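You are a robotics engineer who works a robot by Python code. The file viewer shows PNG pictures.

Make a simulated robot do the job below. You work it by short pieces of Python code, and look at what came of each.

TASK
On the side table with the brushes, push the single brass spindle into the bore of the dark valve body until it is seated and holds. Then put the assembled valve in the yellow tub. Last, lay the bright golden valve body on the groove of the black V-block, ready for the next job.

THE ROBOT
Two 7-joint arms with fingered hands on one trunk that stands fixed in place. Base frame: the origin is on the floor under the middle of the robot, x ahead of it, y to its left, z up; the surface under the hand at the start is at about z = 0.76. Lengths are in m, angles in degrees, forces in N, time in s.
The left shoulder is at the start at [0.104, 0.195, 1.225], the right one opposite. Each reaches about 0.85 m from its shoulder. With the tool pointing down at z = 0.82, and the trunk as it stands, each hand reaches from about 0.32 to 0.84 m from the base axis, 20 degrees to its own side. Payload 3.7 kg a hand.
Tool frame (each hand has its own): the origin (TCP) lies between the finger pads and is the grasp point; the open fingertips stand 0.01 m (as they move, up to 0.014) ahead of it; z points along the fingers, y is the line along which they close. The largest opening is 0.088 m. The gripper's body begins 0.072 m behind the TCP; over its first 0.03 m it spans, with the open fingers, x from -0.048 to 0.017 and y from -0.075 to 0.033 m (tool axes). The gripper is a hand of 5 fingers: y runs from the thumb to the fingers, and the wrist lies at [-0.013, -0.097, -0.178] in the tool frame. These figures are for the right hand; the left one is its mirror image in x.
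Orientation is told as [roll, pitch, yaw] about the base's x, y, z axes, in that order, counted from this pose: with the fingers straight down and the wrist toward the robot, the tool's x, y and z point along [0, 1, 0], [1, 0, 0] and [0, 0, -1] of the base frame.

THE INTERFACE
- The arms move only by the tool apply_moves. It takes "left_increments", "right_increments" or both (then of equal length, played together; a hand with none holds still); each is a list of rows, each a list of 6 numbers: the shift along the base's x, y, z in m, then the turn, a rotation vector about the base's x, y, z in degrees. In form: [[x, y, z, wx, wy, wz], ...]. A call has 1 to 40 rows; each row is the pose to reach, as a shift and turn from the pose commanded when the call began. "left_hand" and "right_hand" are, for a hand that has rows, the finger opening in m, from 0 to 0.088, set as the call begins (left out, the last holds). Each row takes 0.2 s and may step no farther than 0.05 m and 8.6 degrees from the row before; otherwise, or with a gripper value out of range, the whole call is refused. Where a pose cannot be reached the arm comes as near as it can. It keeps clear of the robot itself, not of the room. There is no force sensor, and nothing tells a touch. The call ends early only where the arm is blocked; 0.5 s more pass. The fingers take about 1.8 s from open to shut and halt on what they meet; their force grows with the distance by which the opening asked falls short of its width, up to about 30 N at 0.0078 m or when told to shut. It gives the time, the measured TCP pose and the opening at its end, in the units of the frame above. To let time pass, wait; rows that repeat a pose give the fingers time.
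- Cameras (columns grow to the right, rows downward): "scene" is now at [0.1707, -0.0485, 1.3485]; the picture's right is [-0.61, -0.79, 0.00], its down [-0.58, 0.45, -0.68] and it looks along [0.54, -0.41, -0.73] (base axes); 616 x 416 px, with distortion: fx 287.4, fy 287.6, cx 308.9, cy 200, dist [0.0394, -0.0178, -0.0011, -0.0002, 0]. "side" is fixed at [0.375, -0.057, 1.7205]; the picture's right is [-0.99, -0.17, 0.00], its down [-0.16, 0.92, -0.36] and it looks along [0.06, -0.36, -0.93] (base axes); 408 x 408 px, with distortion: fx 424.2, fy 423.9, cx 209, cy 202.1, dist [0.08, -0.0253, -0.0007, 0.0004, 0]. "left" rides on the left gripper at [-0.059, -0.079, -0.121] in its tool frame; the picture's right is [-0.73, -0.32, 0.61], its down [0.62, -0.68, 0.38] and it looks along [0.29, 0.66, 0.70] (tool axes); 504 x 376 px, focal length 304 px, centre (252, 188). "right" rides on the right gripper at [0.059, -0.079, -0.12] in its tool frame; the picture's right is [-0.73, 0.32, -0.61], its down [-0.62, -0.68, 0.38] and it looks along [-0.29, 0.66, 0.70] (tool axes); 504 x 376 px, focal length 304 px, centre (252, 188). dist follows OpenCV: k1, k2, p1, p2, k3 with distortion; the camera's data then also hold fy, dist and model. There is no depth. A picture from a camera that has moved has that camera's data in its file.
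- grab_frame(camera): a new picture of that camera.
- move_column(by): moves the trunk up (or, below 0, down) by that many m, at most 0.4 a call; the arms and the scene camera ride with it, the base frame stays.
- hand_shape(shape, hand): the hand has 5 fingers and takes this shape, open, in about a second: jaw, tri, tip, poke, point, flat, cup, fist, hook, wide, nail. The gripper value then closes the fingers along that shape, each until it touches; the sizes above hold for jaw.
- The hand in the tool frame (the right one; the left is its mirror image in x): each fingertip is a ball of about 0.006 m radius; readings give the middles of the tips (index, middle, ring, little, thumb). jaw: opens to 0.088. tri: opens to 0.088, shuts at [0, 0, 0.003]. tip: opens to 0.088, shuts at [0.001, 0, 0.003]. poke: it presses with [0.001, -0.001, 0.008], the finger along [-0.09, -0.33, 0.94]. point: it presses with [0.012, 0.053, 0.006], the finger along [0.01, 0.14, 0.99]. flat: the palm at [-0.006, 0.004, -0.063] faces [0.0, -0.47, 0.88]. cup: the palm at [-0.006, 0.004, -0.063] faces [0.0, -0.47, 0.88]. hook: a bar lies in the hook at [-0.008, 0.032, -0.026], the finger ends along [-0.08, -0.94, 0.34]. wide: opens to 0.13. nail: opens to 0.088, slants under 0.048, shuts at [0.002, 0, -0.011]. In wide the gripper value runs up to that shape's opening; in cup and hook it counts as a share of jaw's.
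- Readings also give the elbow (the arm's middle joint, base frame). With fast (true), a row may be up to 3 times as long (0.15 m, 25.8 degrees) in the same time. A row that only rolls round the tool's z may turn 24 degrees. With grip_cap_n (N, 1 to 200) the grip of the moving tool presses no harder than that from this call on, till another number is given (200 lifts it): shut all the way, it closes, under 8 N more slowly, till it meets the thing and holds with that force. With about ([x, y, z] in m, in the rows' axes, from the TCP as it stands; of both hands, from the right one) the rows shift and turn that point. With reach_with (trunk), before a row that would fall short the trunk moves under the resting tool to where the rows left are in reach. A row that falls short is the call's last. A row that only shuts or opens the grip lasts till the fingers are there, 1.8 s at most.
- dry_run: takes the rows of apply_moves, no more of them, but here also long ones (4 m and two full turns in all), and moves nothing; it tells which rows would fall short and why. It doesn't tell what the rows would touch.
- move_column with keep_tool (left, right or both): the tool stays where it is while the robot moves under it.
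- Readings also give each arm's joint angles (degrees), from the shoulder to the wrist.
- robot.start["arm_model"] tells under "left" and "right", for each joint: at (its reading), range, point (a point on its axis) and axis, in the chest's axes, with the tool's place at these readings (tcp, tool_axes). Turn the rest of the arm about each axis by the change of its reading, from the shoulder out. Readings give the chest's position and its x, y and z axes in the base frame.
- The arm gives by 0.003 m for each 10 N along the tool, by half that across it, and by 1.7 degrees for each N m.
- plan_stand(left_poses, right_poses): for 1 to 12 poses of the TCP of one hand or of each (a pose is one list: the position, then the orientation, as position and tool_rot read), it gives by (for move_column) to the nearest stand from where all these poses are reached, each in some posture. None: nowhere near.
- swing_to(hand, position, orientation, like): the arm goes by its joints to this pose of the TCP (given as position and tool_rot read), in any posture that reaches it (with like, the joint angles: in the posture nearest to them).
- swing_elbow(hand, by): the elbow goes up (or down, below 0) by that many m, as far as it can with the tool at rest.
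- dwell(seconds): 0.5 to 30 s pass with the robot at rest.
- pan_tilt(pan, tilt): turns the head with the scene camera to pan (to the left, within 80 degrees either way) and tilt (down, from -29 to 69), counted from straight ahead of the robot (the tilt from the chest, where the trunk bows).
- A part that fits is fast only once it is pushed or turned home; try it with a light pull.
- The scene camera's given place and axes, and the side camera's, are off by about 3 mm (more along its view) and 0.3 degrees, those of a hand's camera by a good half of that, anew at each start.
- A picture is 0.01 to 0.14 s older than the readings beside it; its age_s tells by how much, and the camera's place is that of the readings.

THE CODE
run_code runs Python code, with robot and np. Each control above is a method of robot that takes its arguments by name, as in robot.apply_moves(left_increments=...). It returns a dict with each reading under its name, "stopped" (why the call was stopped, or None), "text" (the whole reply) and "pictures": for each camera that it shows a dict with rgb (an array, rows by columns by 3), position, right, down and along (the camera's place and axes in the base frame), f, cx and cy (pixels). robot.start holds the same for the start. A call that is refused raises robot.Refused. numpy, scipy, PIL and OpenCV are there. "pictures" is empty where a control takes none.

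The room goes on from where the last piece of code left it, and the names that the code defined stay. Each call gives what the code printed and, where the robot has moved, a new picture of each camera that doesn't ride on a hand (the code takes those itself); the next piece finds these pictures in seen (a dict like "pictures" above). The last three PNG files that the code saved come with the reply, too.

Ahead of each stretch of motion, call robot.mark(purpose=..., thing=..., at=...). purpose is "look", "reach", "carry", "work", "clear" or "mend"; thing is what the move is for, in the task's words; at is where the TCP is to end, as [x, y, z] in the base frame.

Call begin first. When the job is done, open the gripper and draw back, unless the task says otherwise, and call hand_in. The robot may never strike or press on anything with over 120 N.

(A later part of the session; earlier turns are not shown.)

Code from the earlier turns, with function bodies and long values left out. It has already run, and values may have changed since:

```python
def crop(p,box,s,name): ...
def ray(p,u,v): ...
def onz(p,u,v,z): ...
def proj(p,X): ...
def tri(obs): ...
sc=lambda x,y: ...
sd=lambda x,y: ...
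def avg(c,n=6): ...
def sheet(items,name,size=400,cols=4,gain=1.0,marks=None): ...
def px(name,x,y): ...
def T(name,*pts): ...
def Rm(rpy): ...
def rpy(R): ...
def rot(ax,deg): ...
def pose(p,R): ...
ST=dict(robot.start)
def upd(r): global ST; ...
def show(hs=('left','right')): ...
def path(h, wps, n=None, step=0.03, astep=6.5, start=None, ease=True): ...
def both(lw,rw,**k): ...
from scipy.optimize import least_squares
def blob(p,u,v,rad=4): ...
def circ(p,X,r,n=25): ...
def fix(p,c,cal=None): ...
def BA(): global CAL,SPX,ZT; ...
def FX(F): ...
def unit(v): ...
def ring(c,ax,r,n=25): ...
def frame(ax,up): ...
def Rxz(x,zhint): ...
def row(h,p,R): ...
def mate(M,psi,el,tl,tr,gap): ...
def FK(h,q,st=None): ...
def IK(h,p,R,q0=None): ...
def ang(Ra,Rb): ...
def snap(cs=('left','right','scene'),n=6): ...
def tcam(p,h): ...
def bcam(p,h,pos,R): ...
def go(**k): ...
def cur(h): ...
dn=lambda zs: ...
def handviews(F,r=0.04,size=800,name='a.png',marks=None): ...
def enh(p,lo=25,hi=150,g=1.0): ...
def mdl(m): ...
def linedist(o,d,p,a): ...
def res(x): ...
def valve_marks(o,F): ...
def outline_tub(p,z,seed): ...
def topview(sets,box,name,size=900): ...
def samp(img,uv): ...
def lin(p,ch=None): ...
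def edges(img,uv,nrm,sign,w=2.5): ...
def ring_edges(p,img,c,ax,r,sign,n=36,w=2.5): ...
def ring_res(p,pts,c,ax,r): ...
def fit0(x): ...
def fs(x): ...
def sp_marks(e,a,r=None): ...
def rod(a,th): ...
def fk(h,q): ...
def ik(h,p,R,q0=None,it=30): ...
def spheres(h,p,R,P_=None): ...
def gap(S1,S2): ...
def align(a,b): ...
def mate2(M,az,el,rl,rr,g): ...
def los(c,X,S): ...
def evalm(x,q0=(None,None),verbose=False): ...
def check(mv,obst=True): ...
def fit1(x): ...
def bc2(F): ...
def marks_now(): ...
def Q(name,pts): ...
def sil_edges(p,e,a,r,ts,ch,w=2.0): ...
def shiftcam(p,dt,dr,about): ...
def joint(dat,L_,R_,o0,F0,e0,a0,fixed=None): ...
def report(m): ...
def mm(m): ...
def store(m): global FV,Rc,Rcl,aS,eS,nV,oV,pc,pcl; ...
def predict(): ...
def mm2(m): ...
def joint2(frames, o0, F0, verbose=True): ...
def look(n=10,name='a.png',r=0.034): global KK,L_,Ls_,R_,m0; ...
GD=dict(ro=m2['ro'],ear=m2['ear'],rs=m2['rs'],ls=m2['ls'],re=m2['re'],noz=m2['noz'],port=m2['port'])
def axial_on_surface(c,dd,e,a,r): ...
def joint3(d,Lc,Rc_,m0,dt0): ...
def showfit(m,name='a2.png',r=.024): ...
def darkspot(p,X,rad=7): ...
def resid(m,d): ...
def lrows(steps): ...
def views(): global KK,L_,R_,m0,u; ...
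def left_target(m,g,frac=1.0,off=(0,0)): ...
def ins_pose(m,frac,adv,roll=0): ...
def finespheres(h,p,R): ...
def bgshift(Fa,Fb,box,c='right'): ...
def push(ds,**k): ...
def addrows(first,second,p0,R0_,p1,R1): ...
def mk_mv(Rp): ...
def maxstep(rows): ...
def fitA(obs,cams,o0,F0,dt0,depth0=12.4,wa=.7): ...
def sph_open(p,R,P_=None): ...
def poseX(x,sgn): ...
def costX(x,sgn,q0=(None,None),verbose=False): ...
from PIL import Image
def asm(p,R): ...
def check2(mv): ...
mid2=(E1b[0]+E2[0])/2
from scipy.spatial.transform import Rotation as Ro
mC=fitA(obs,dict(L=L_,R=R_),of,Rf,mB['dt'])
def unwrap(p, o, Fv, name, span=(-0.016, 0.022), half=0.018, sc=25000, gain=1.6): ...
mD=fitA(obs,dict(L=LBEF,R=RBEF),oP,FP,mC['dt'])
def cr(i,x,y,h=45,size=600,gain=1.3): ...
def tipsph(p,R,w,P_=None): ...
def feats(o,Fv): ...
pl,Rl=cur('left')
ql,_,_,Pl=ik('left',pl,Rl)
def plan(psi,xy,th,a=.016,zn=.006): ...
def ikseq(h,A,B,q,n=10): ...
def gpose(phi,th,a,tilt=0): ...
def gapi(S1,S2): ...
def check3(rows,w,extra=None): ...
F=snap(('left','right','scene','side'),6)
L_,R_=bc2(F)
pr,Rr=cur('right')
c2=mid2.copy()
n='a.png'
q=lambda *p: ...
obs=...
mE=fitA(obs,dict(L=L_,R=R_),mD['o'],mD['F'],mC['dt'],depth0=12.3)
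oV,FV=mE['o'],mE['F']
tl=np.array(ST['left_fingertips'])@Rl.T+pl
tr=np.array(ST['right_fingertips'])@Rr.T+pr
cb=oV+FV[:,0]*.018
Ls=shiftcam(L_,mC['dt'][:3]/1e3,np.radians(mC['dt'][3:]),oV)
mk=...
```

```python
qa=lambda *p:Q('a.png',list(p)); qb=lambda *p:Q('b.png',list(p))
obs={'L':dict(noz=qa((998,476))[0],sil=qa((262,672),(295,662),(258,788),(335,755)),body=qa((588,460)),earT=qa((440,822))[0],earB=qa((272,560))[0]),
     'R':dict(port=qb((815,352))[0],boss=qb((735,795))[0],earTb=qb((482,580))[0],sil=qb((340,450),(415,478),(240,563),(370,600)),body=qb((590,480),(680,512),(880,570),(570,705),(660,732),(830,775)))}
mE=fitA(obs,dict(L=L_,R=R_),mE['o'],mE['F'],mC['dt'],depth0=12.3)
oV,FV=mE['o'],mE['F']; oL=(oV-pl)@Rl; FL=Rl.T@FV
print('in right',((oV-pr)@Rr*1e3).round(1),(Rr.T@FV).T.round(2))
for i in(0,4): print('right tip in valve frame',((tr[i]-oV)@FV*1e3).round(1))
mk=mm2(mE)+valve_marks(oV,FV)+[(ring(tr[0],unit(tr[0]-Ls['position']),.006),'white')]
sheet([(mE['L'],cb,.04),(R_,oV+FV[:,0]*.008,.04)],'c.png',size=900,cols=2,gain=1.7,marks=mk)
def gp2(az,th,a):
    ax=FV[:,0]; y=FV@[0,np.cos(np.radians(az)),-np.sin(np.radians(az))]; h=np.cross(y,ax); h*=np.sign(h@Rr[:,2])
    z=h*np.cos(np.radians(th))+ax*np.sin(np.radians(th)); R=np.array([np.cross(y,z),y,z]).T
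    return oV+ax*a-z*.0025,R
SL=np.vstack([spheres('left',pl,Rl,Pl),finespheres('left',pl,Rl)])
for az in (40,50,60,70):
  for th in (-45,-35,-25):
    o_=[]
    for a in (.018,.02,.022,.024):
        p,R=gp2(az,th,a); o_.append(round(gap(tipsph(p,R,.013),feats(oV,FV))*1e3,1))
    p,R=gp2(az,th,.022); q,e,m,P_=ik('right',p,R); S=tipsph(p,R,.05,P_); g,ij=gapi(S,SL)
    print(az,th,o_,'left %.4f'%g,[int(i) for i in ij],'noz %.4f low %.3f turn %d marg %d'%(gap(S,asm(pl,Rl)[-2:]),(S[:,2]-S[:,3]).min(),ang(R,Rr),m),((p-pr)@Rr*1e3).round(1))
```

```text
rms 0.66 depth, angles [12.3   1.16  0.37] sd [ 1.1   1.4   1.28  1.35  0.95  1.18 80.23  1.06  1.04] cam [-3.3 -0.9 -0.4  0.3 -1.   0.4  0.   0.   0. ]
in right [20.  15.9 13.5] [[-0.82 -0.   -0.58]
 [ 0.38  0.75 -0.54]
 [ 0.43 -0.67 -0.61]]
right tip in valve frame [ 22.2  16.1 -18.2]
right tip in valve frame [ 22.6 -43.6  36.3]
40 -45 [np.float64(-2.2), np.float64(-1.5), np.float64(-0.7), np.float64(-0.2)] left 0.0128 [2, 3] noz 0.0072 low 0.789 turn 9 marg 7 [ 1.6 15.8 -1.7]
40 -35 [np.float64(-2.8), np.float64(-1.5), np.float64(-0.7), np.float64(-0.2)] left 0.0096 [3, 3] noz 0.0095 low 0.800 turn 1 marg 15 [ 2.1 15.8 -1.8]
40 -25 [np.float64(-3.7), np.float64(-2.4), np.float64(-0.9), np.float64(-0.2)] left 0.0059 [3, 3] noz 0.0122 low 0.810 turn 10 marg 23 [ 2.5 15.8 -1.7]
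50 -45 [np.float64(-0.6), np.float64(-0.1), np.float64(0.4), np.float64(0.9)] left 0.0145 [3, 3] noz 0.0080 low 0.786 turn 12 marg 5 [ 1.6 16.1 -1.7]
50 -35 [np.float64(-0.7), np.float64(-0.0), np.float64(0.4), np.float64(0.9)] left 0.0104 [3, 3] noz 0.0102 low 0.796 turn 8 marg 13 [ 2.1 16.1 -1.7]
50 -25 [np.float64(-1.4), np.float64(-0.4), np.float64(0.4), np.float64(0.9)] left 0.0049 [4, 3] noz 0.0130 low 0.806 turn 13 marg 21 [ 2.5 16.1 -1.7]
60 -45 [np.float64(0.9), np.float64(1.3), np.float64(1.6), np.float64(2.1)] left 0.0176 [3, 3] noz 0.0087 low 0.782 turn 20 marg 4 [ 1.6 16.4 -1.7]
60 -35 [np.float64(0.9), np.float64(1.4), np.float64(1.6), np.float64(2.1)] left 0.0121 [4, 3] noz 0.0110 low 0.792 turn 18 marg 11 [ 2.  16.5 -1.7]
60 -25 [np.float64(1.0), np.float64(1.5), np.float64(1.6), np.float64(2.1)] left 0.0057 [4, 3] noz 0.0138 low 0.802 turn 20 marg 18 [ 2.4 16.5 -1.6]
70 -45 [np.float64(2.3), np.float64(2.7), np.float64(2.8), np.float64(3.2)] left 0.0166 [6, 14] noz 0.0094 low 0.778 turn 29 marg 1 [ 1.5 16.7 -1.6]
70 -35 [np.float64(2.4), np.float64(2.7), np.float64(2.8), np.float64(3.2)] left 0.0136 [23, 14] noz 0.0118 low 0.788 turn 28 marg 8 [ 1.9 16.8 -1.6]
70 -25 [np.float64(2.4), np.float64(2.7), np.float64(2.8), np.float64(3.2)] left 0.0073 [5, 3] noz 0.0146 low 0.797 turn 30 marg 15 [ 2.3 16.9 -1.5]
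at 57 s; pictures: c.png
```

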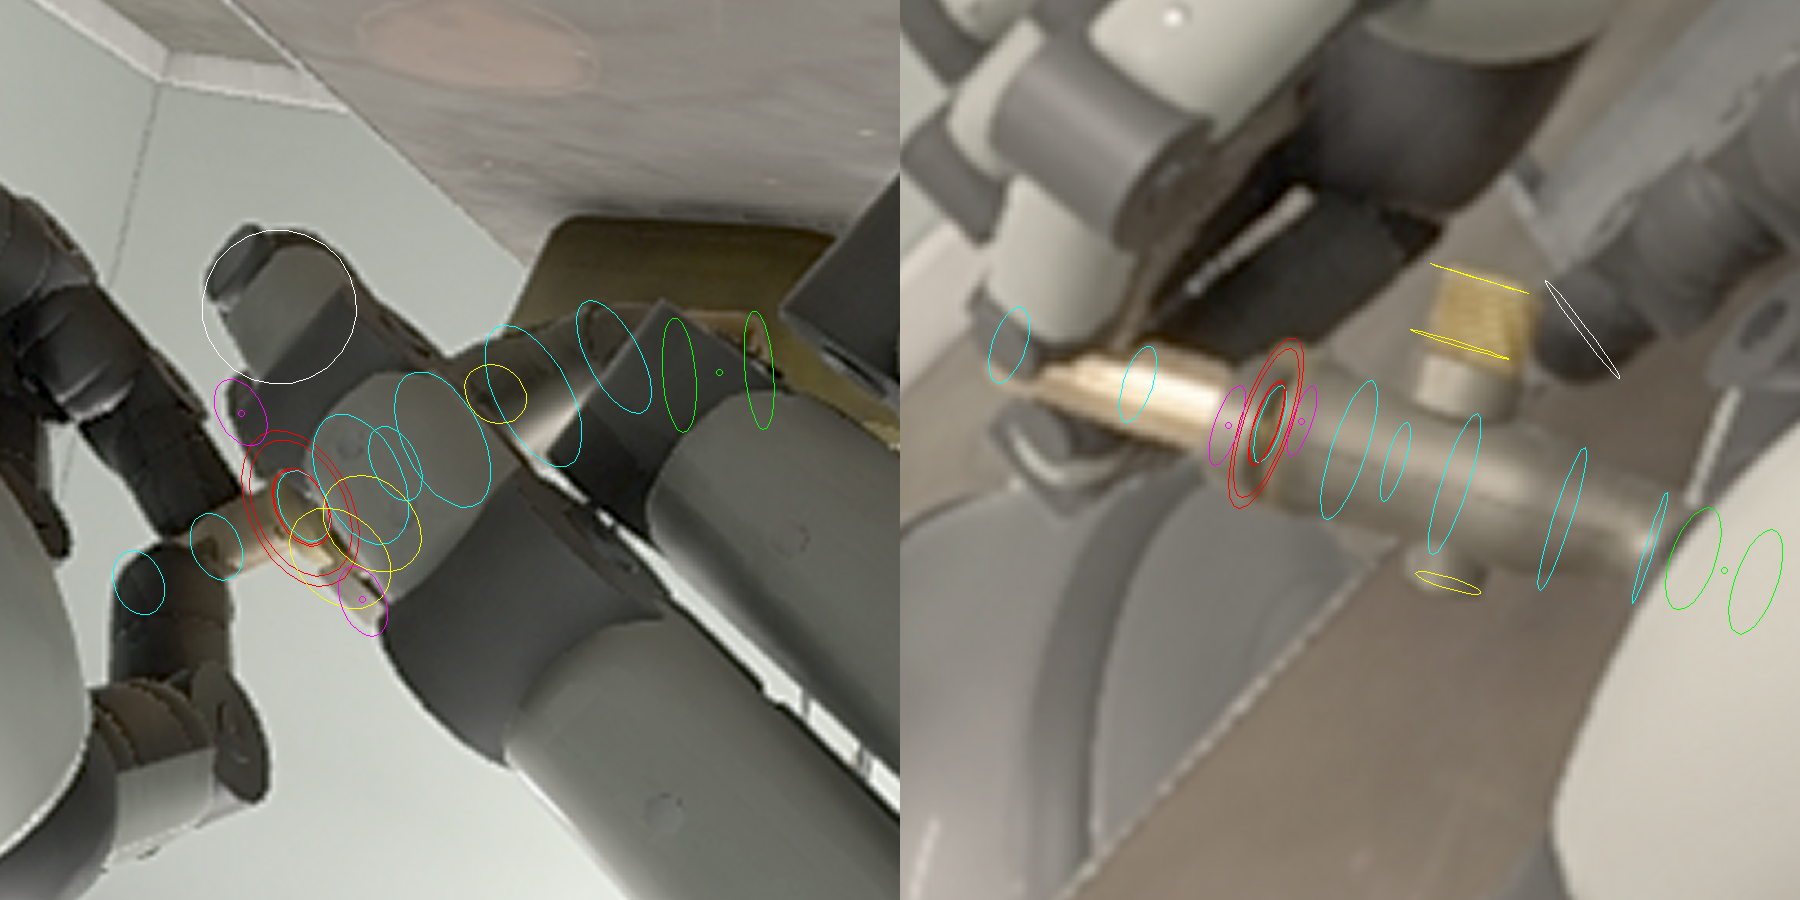

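```python
pG,RG=gp2(62,-35,.020)
rowsB=path('right',[(pG,RG)],n=4,ease=False)
print(maxstep(rowsB)); d=robot.dry_run(right_increments=rowsB)['text']; print(d.split('\n')[0:2])
if 'every row is in reach' in d:
    robot.mark(purpose='reach',thing='dark valve body',at=[float(v) for v in pG])
    r=go(right_increments=rowsB,right_hand=.044); show()
    print(ST['right_fingertips'],ST['left_fingertips'])
    F=snap(('left','right'),3); L_,R_=bc2(F); pr,Rr=cur('right'); tr=np.array(ST['right_fingertips'])@Rr.T+pr
    mk=valve_marks(oV,FV)
    sheet([(shiftcam(L_,mE['dt'][:3]/1e3,np.radians(mE['dt'][3:]),oV),cb,.045),(R_,cb,.045)],'a.png',size=900,cols=2,gain=1.6,marks=mk)
```

```text
(np.float64(0.004), np.float64(5.1))
['every row is in reach', 'right fingertips at the last pose, as now bent (base frame): [[0.557, -0.209, 0.812], [0.599, -0.248, 0.834], [0.61, -0.255, 0.826], [0.617, -0.259, 0.819], [0.554, -0.284, 0.843]]']
t 58.3 stopped None
left [0.519, -0.2456, 0.8499] [106.0, 36.8, 166.4] 0.0002 nail J [86.1, -5.4, -80.0, 50.6, 137.6, -84.4, 131.9] elb [0.47, 0.1353, 0.9487]
right [0.5598, -0.2459, 0.829] [70.8, 22.6, 88.0] 0.0434 tip J [102.5, 38.8, -102.7, 55.9, -41.7, 107.3, 145.6] elb [0.4522, -0.381, 1.0418]
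[[0.0003, 0.0262, 0.0047], [-0.0078, -0.0032, -0.0401], [-0.0205, -0.0056, -0.0468], [-0.0304, -0.0067, -0.0516], [-0.0004, -0.03, 0.0026]] [[-0.003, 0.0038, -0.0115], [0.0072, -0.0013, -0.049], [0.0211, -0.003, -0.0543], [0.0305, -0.0039, -0.0594], [0.0015, -0.0061, -0.0133]]
at 58 s; pictures: scene, side, a.png
```

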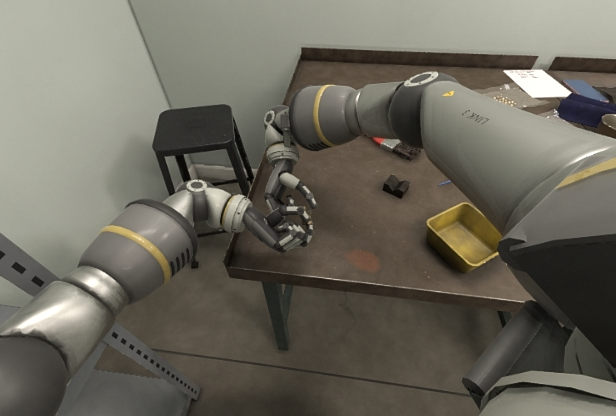

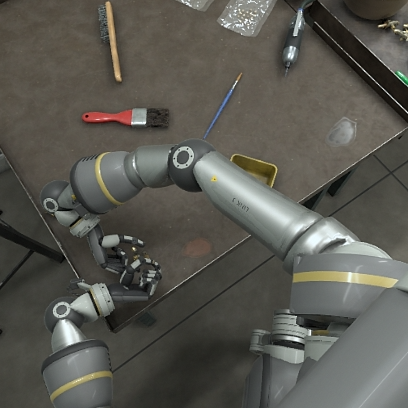

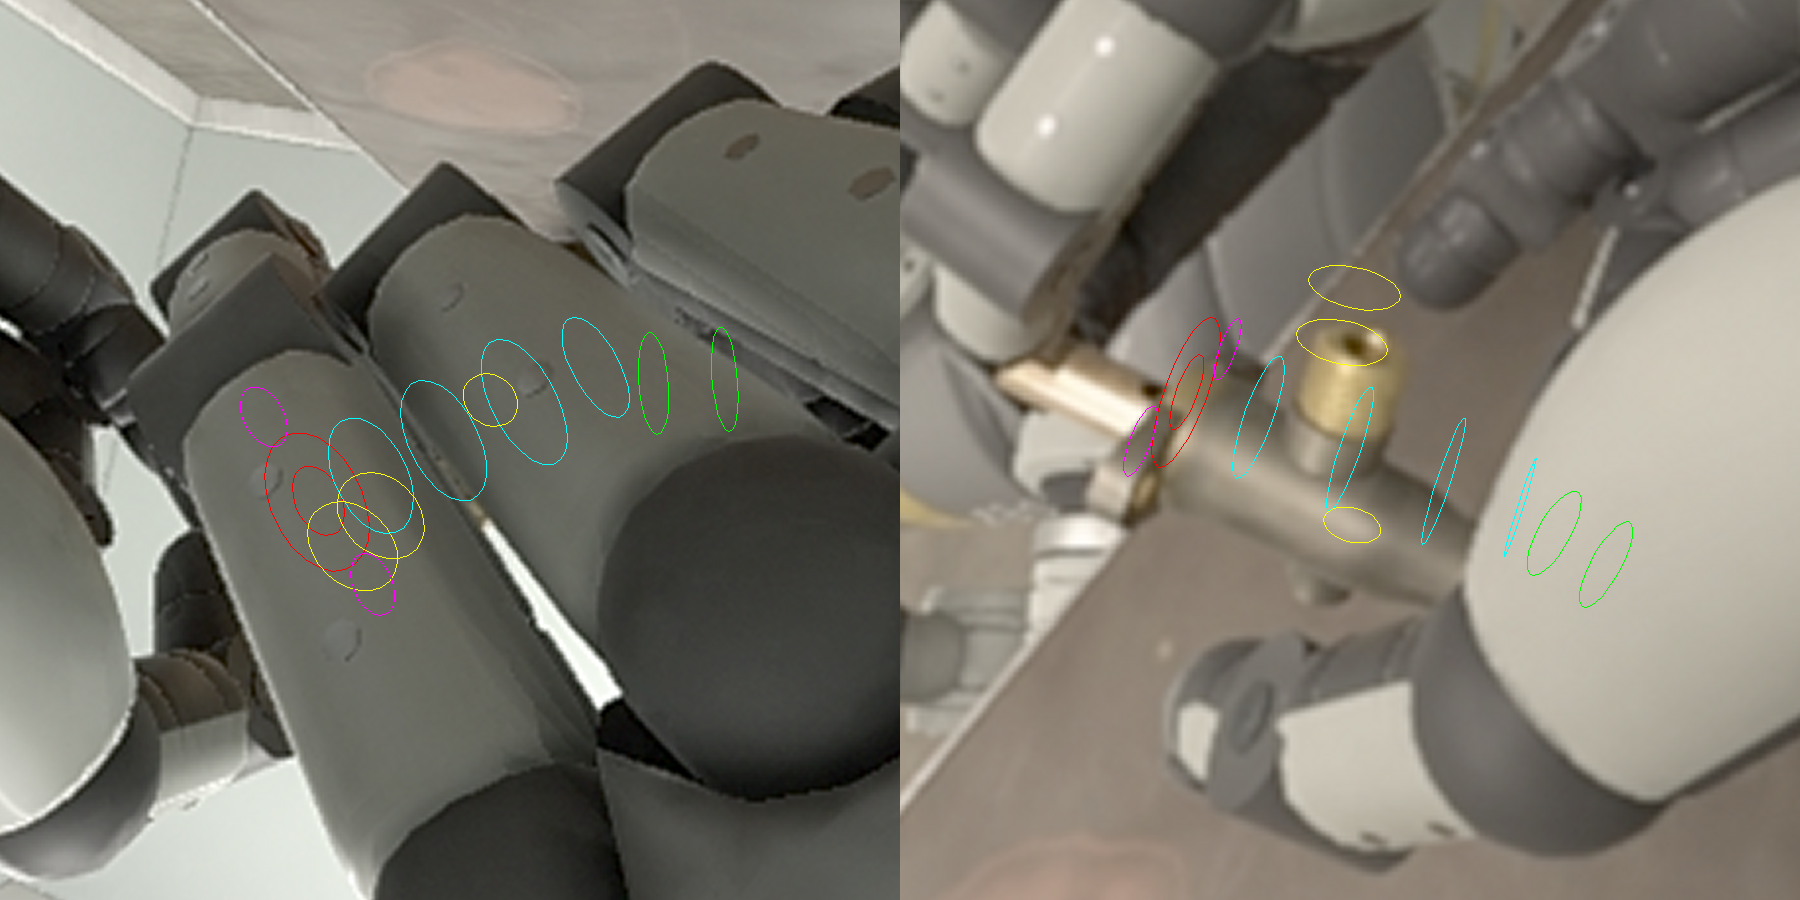

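```python
print(pr,rpy(Rr),ST['right_position'],ST['right_tool_rot'],ST['chest position'])
F=snap(('left','right','scene','side'),6); L_,R_=bc2(F)
print((F['right']['position']-R_['position'])*1e3,(F['left']['position']-L_['position'])*1e3, F['right']['along']-R_['along'])
tl=np.array(ST['left_fingertips'])@Rl.T+pl
mk=[(ring(tr[i],unit(tr[i]-R_['position']),.006),'red') for i in(0,4)]+[(ring(tl[i],unit(tl[i]-R_['position']),.006),'lime') for i in(0,4)]
sheet([(R_,oV+FV[:,0]*.008,.042)],'a.png',size=1200,cols=1,gain=1.3,marks=mk)
mk=[(tr[i],'red') for i in(0,1,4)]+[(tl[i],'lime') for i in(0,4)]+[(oV+FV@GD['noz'],'yellow'),(oV+FV@[.016,.015,0],'yellow'),(oV-.025*FV[:,0],'yellow')]
sheet([(F['scene'],cb,.06),(F['side'],cb,.06)],'c.png',size=700,cols=2,gain=1.3,marks=mk)
Image.fromarray(enh(F['left']['rgb']) if False else (255*(F['left']['rgb']/255.)**(1/1.5)).astype(np.uint8)).resize((1008,752),Image.BICUBIC).save('b.png')
```

```text
[ 0.5582 -0.2454  0.8283] [70.981  22.7619 88.0837] [0.5598, -0.2459, 0.829] [70.8, 22.6, 88.0] [0.17, 0.0002, 1.1273]
[-1.0524 -2.0594  0.439 ] [ 0.2813 -2.4484  0.3131] [ 0.0041  0.0015 -0.0022]
at 58 s; pictures: a.png, c.png, b.png
```

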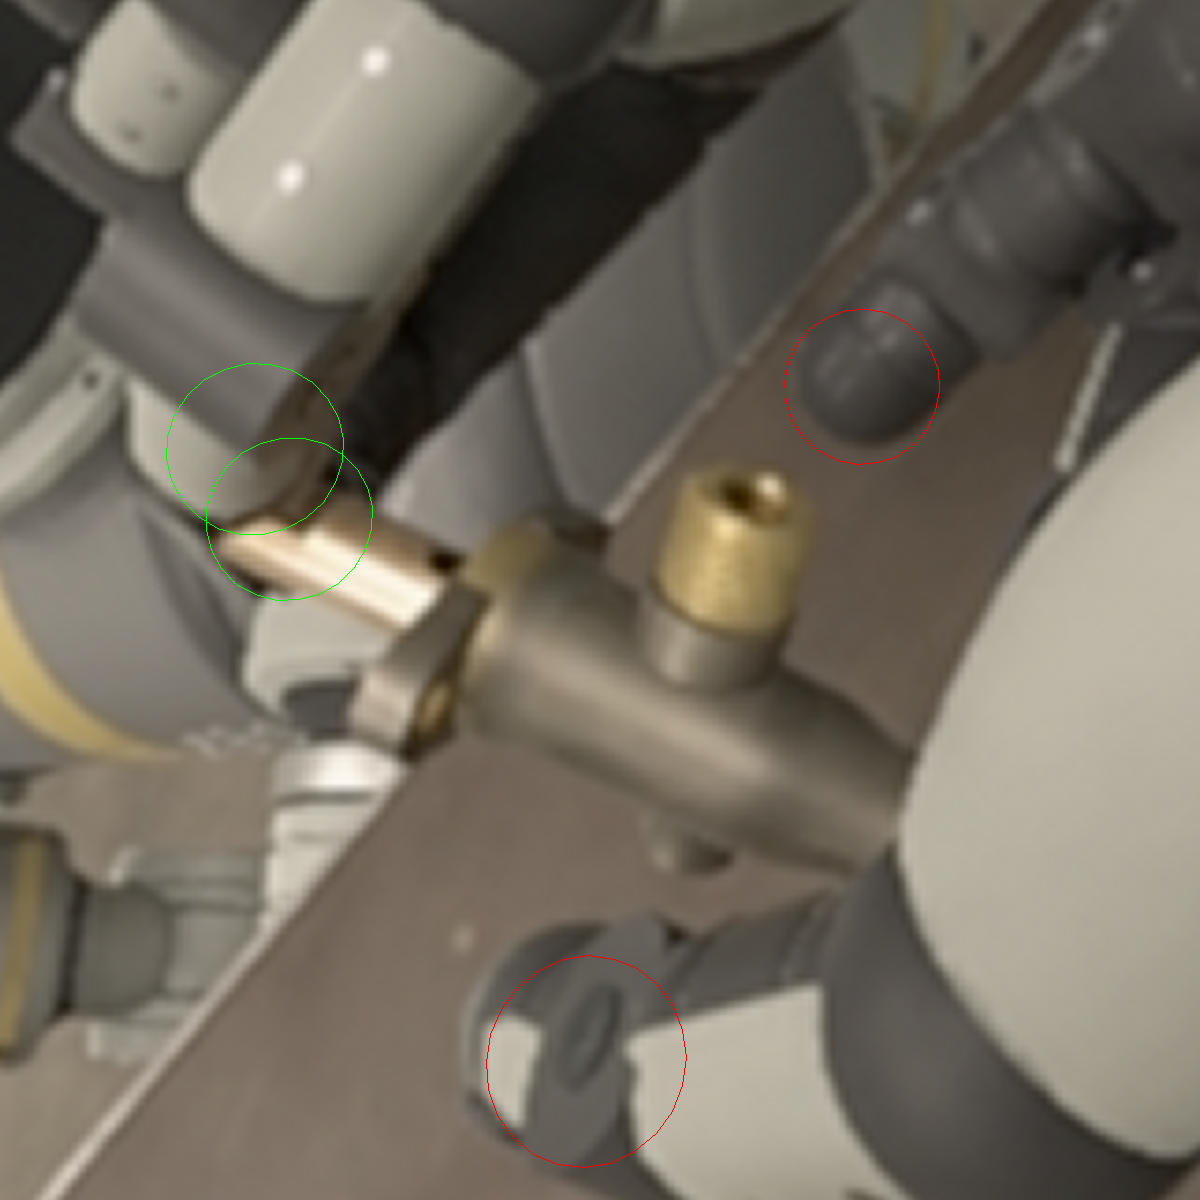

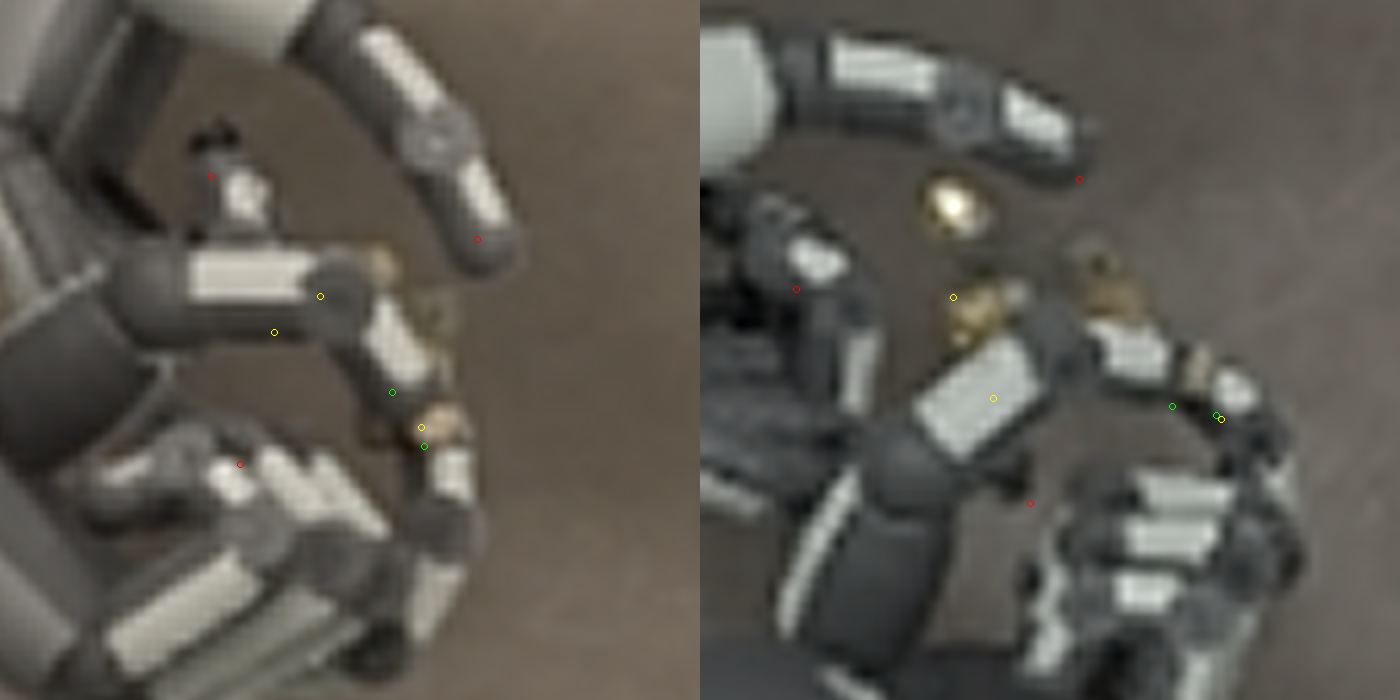

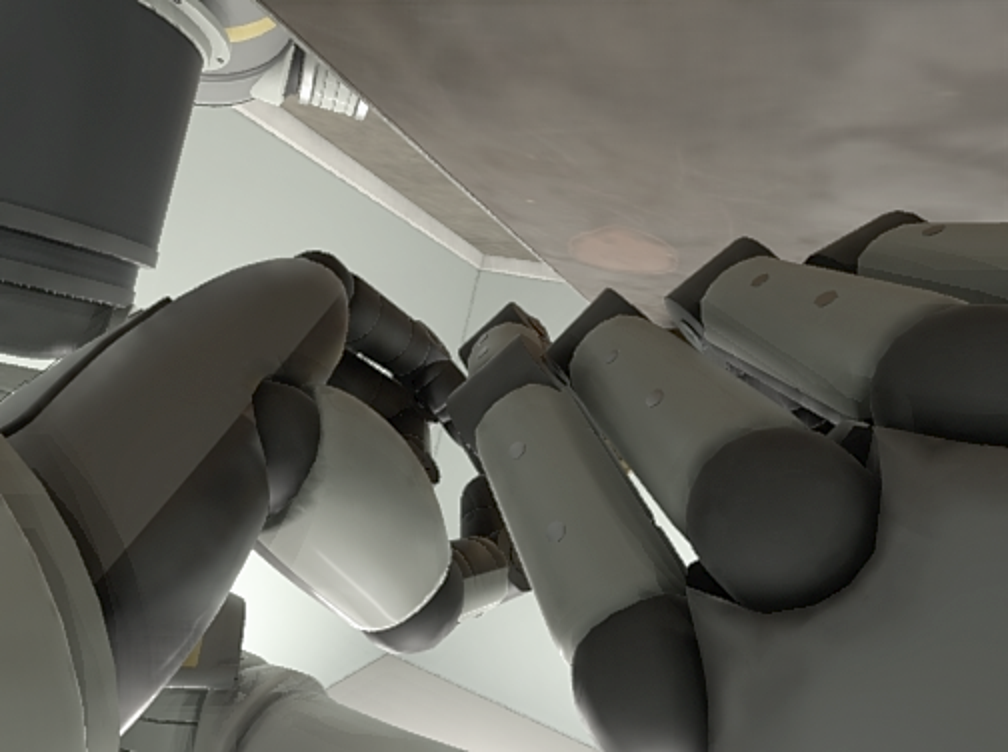

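```python
def fitV(pts,sils,o0,F0,extra=None,verbose=True):
    # pts: (cam,(u,v),local point,sigma mm); sils: (cam,(u,v),radius,sigma mm)
    def un(x): return o0+x[:3]/1e3,Ro.from_rotvec(x[3:6],degrees=True).as_matrix()@F0
    def res(x):
        o,Fv=un(x); r=[]
        for c,uv,X,s in pts:
            P=o+Fv@np.array(X); d=(P-c['position'])@c['along']; r+=list((proj(c,P)[0]-uv)*d/c['f']*1e3/s)
        for c,uv,rad,s in sils: r.append((linedist(*ray(c,*uv),o,Fv[:,0])-rad)*1e3/s)
        if extra: r+=list(extra(o,Fv))
        return np.r_[r,x*.002]
    s=least_squares(res,np.zeros(6)); sd=np.sqrt(np.diag(np.linalg.inv(s.jac.T@s.jac)))
    if verbose: print('rms',np.sqrt(np.mean(s.fun**2)).round(2),'x',s.x.round(1),'sd',sd.round(1)); print(s.fun.round(1))
    return un(s.x)
qa=lambda *p:Q('a.png',[p])[0]; qc=lambda *p:Q('c.png',[p])[0]
pts=[(R_,qa(745,497),GD['port'],.5),(R_,qa(688,855),[.02,-.0088,0],.8),(R_,qa(436,703),[.0036,0,.0108],.5),
     (F['side'],qc(970,240),GD['noz'],1.2),(F['side'],qc(993,350),[.016,.015,0],1.8),(F['scene'],qc(364,262),GD['noz'],2.),(F['scene'],qc(430,420),[-.025,0,0],1.5)]
sils=[(R_,qa(*p),.0036,.4) for p in((375,515),(410,530),(320,603),(380,628))]+[(R_,qa(*p),.0065,.4) for p in((615,560),(800,672),(520,757),(620,802),(760,855))]
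mt=(tl[0]+tl[4])/2
oV,FV=fitV(pts,sils,oV,FV,lambda o,Fv:(((mt-o)@Fv)-[-.018,.001,-.002])*1e3/1.5)
print('in right',((oV-pr)@Rr*1e3).round(1),(Rr.T@FV).T.round(2)); oL=(oV-pl)@Rl; FL=Rl.T@FV
for a in(.016,.02): print(a,((oV+FV[:,0]*a-pr)@Rr*1e3).round(1))
for i in(0,4): print('right tip in valve frame',((tr[i]-oV)@FV*1e3).round(1))
sheet([(R_,oV+FV[:,0]*.008,.042)],'b.png',size=900,cols=1,gain=1.3,marks=valve_marks(oV,FV))
print('hole',axial_on_surface(*ray(R_,*qa(447,563)),oV,FV[:,0],.0036))
```

```text
rms 0.85 x [ 0.1 -4.2  1.3 -2.8 -1.9 -6.2] sd [0.5 0.2 0.6 1.7 1.4 1.1]
[-0.1 -1.7  0.7 -1.   0.1  1.3 -0.3  0.6  0.4  0.7 -0.1  0.2 -0.4 -0.
 -0.7 -0.4  0.4 -0.3  2.8 -0.8  1.2  0.4 -2.1 -0.5 -0.2 -0.5  0.  -0.
  0.  -0.  -0.  -0. ]
in right [15.9 -4.4 13.8] [[-0.82 -0.12 -0.56]
 [ 0.46  0.44 -0.77]
 [ 0.34 -0.89 -0.31]]
0.016 [ 2.8 -6.3  4.9]
0.02 [-0.5 -6.8  2.6]
right tip in valve frame [ 14.3  13.3 -29.7]
right tip in valve frame [ 22.7 -10.2  20.7]
hole 0.0026279549642007098
at 58 s; pictures: b.png
```

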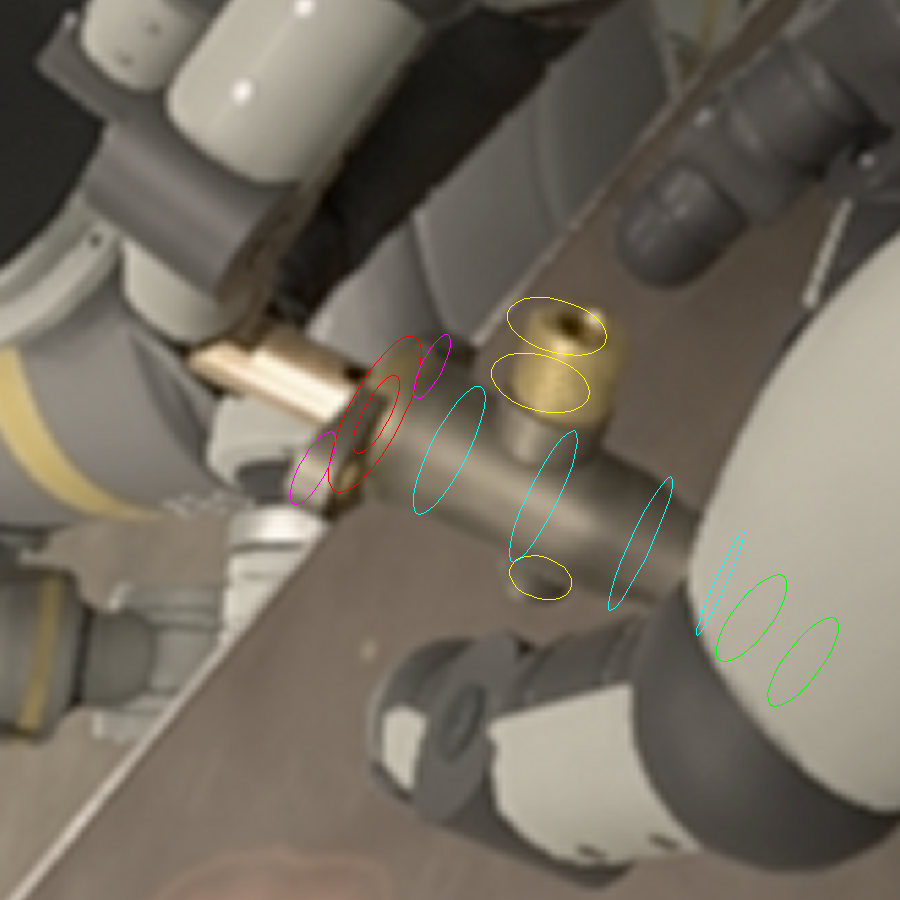

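```python
ax=Rr.T@FV[:,0]; yn=unit(np.array([0,1,0])-ax*ax[1])
Rn=Rr@align(np.array([0,1.,0]),unit(np.array([0,1.,0])+yn))
pn=oV+FV[:,0]*.0195-Rn@[0,-.0005,.0035]
print(((pn-pr)@Rr*1e3).round(1),ang(Rn,Rr))
rows=[row('right',pn,Rn)]*4
d=robot.dry_run(right_increments=rows)['text']; print(d.split('\n')[0])
if 'every row is in reach' in d:
    robot.mark(purpose='reach',thing='dark valve body',at=[float(v) for v in pn])
    r=go(right_increments=rows,right_hand=.007); show()
    print(ST['right_fingertips'],ST['left_fingertips'])
    F=snap(('left','right','scene','side'),4); L_,R_=bc2(F); pr,Rr=cur('right'); tr=np.array(ST['right_fingertips'])@Rr.T+pr
    sheet([(R_,oV+FV[:,0]*.008,.045),(F['side'],cb,.06)],'a.png',size=900,cols=2,gain=1.3)
```

```text
[-0.1 -6.4 -0.6] 3.4273540057531107
every row is in reach
t 59.6 stopped None
left [0.519, -0.2455, 0.8499] [106.0, 36.8, 166.4] 0.0005 nail J [86.1, -5.4, -80.0, 50.6, 137.5, -84.4, 131.9] elb [0.47, 0.1353, 0.9487]
right [0.56, -0.2514, 0.8315] [69.7, 24.8, 84.8] 0.006 tip J [103.4, 40.9, -102.9, 58.2, -42.1, 105.1, 148.4] elb [0.4486, -0.3913, 1.0447]
[[0.0008, 0.0092, 0.0039], [-0.0078, -0.0032, -0.0401], [-0.0205, -0.0056, -0.0468], [-0.0304, -0.0067, -0.0516], [-0.0001, -0.0101, 0.0026]] [[-0.003, 0.0038, -0.0115], [0.0072, -0.0013, -0.049], [0.0211, -0.003, -0.0543], [0.0305, -0.0039, -0.0594], [-0.0074, -0.0057, -0.0122]]
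at 60 s; pictures: scene, side, a.png
```

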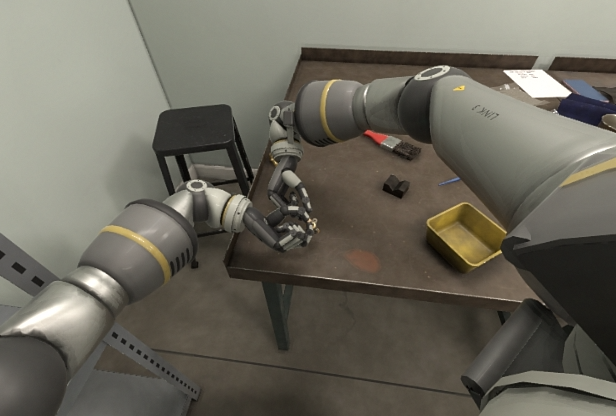

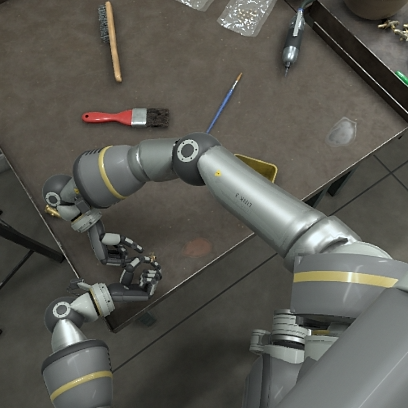

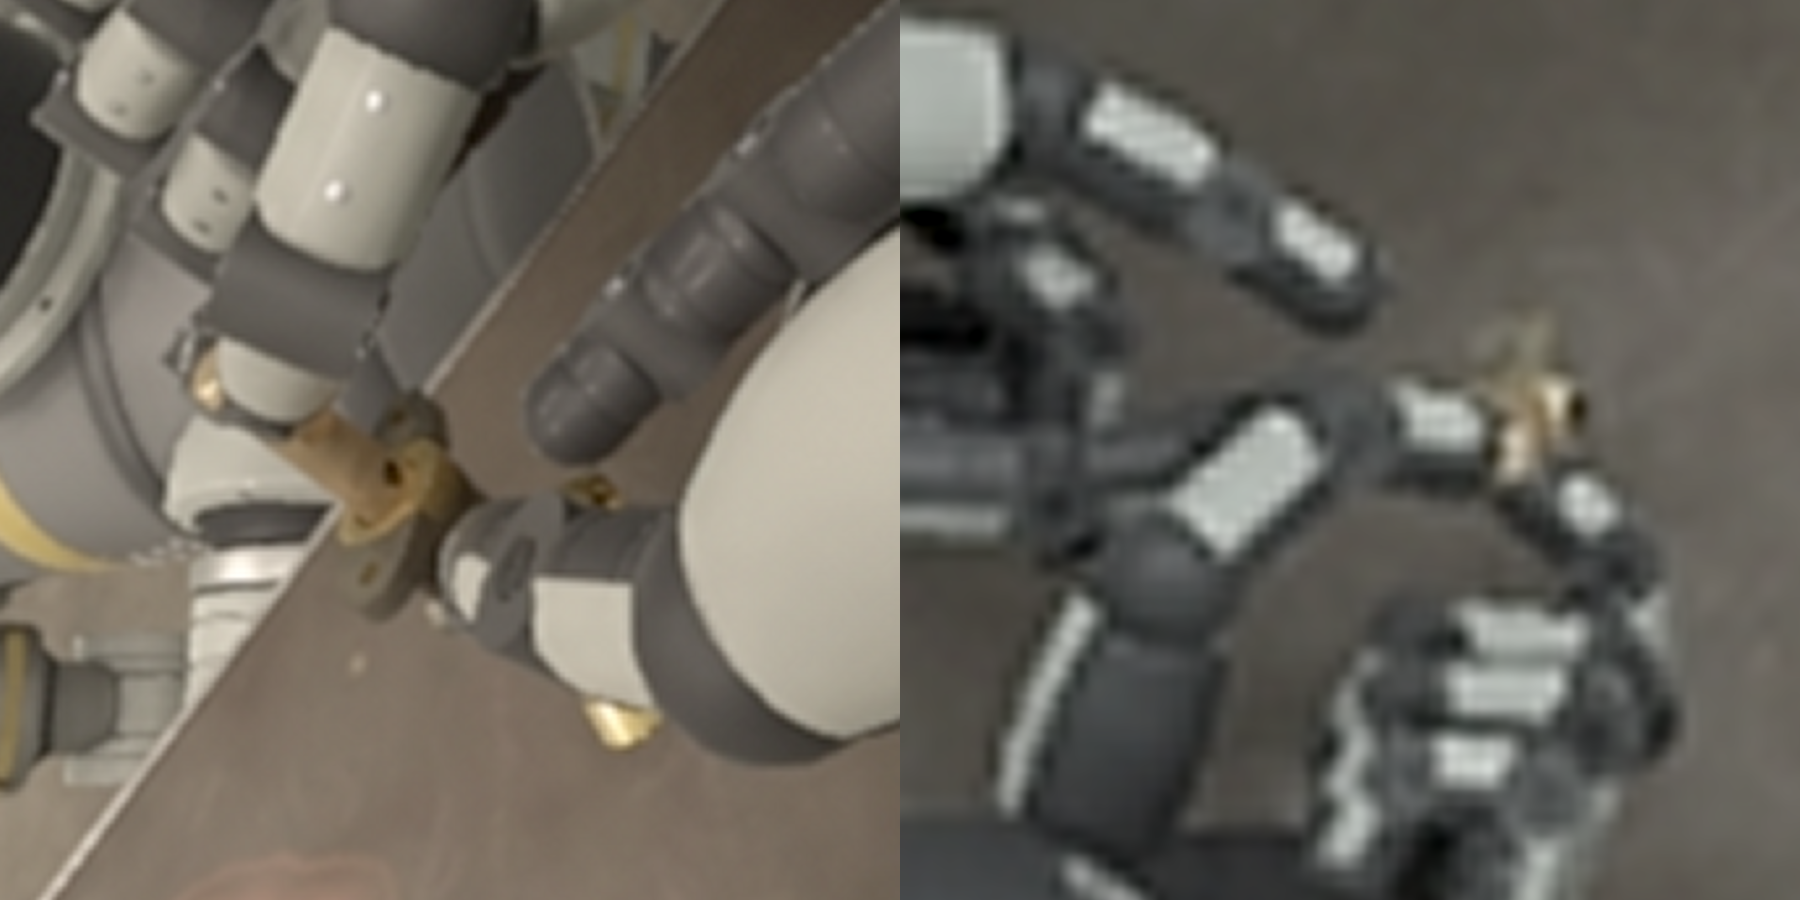

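```python
robot.mark(purpose='mend',thing='brass spindle, easing the left pinch that keeps twisting',at=[float(v) for v in pl])
r=go(left_increments=[[0]*6]*6,right_increments=[[0]*6]*6,right_hand=.044,grip_cap_n=8); show()
print(ST['right_fingertips'],ST['left_fingertips'])
F=snap(('left','right','scene','side'),4); L_,R_=bc2(F); pr,Rr=cur('right'); tr=np.array(ST['right_fingertips'])@Rr.T+pr
c3=np.array([.535,-.247,.822])
sheet([(R_,c3,.05),(F['side'],c3,.06)],'a.png',size=900,cols=2,gain=1.3)
sheet([(L_,c3,.06),(F['scene'],c3,.06)],'b.png',size=700,cols=2,gain=1.5)
```

```text
t 61.8 stopped None
left [0.5191, -0.2454, 0.8499] [106.0, 36.8, 166.4] 0.001 nail J [86.1, -5.4, -80.0, 50.6, 137.5, -84.4, 131.9] elb [0.47, 0.1353, 0.9487]
right [0.56, -0.2513, 0.8315] [69.7, 24.8, 85.0] 0.0415 tip J [103.4, 40.9, -102.9, 58.2, -42.1, 105.1, 148.4] elb [0.4486, -0.3913, 1.0447]
[[-0.0002, 0.027, 0.0034], [-0.0078, -0.0032, -0.0401], [-0.0205, -0.0056, -0.0468], [-0.0304, -0.0067, -0.0516], [-0.0008, -0.0279, 0.0028]] [[-0.0041, 0.0041, -0.0106], [0.0072, -0.0013, -0.049], [0.0211, -0.003, -0.0543], [0.0305, -0.0039, -0.0594], [-0.0047, -0.0077, -0.0108]]
at 63 s; pictures: scene, side, a.png, b.png
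```

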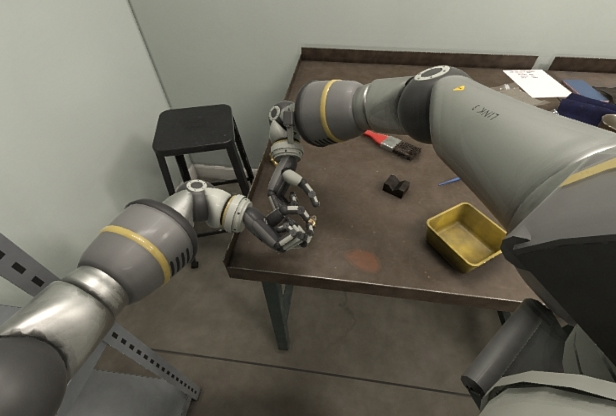

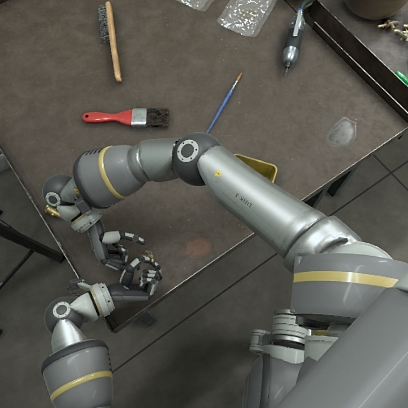

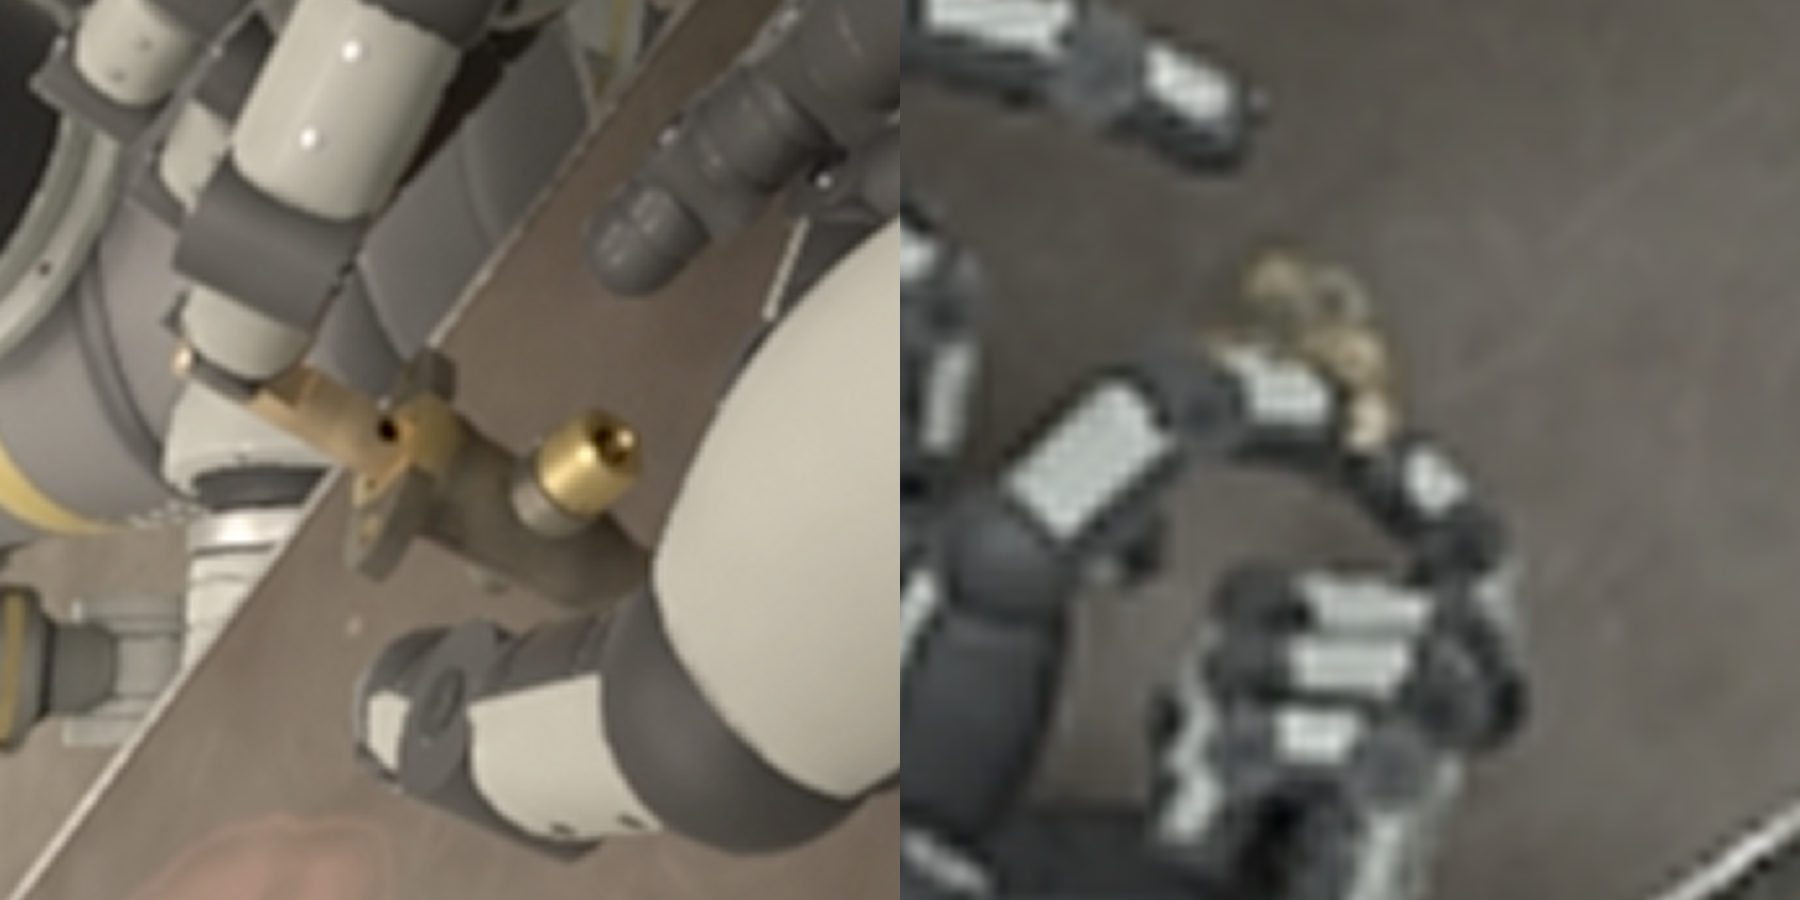

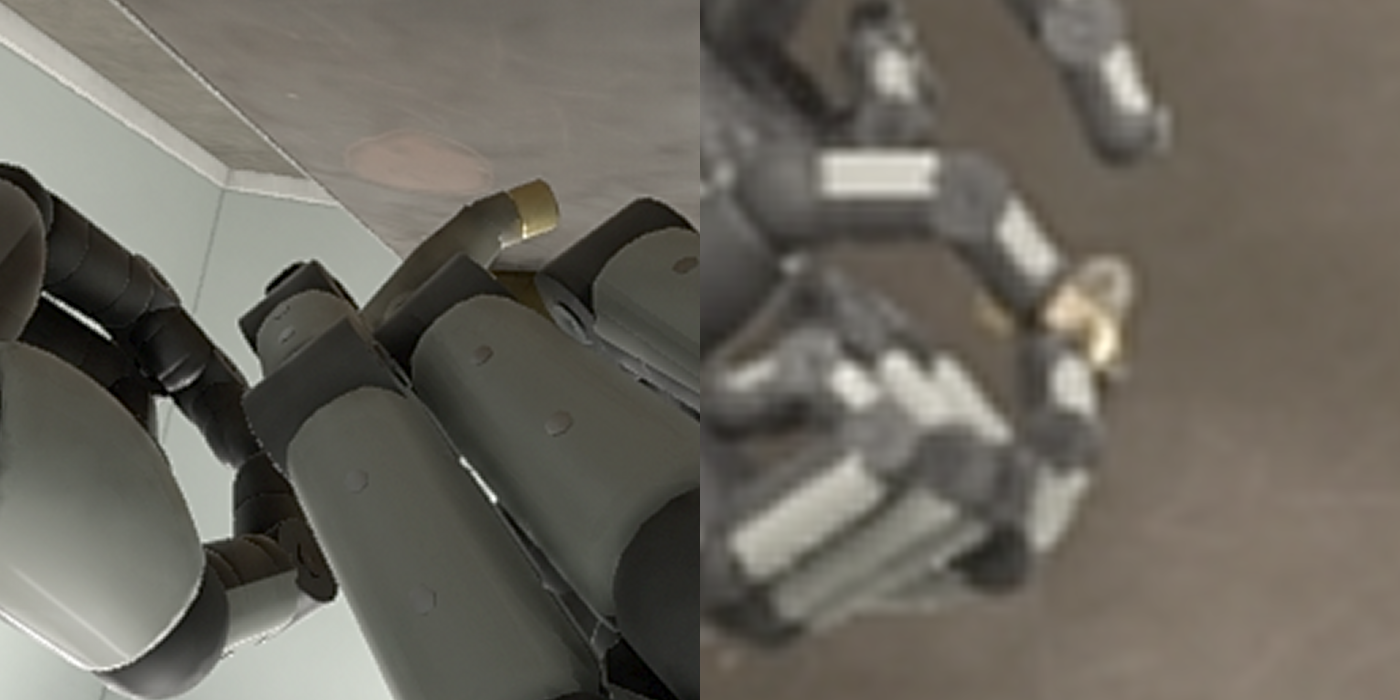

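```python
F=snap(('left','right','scene','side'),6); L_,R_=bc2(F)
sheet([(R_,c3,.04),(L_,c3+[0,0,-.01],.045)],'a.png',size=900,cols=2,gain=1.5)
sheet([(F['side'],c3,.05),(F['scene'],c3,.05)],'b.png',size=600,cols=2,gain=1.4,marks=[(tr[4],'red'),(tr[0],'red')])
```

```text
at 64 s; pictures: a.png, b.png
```

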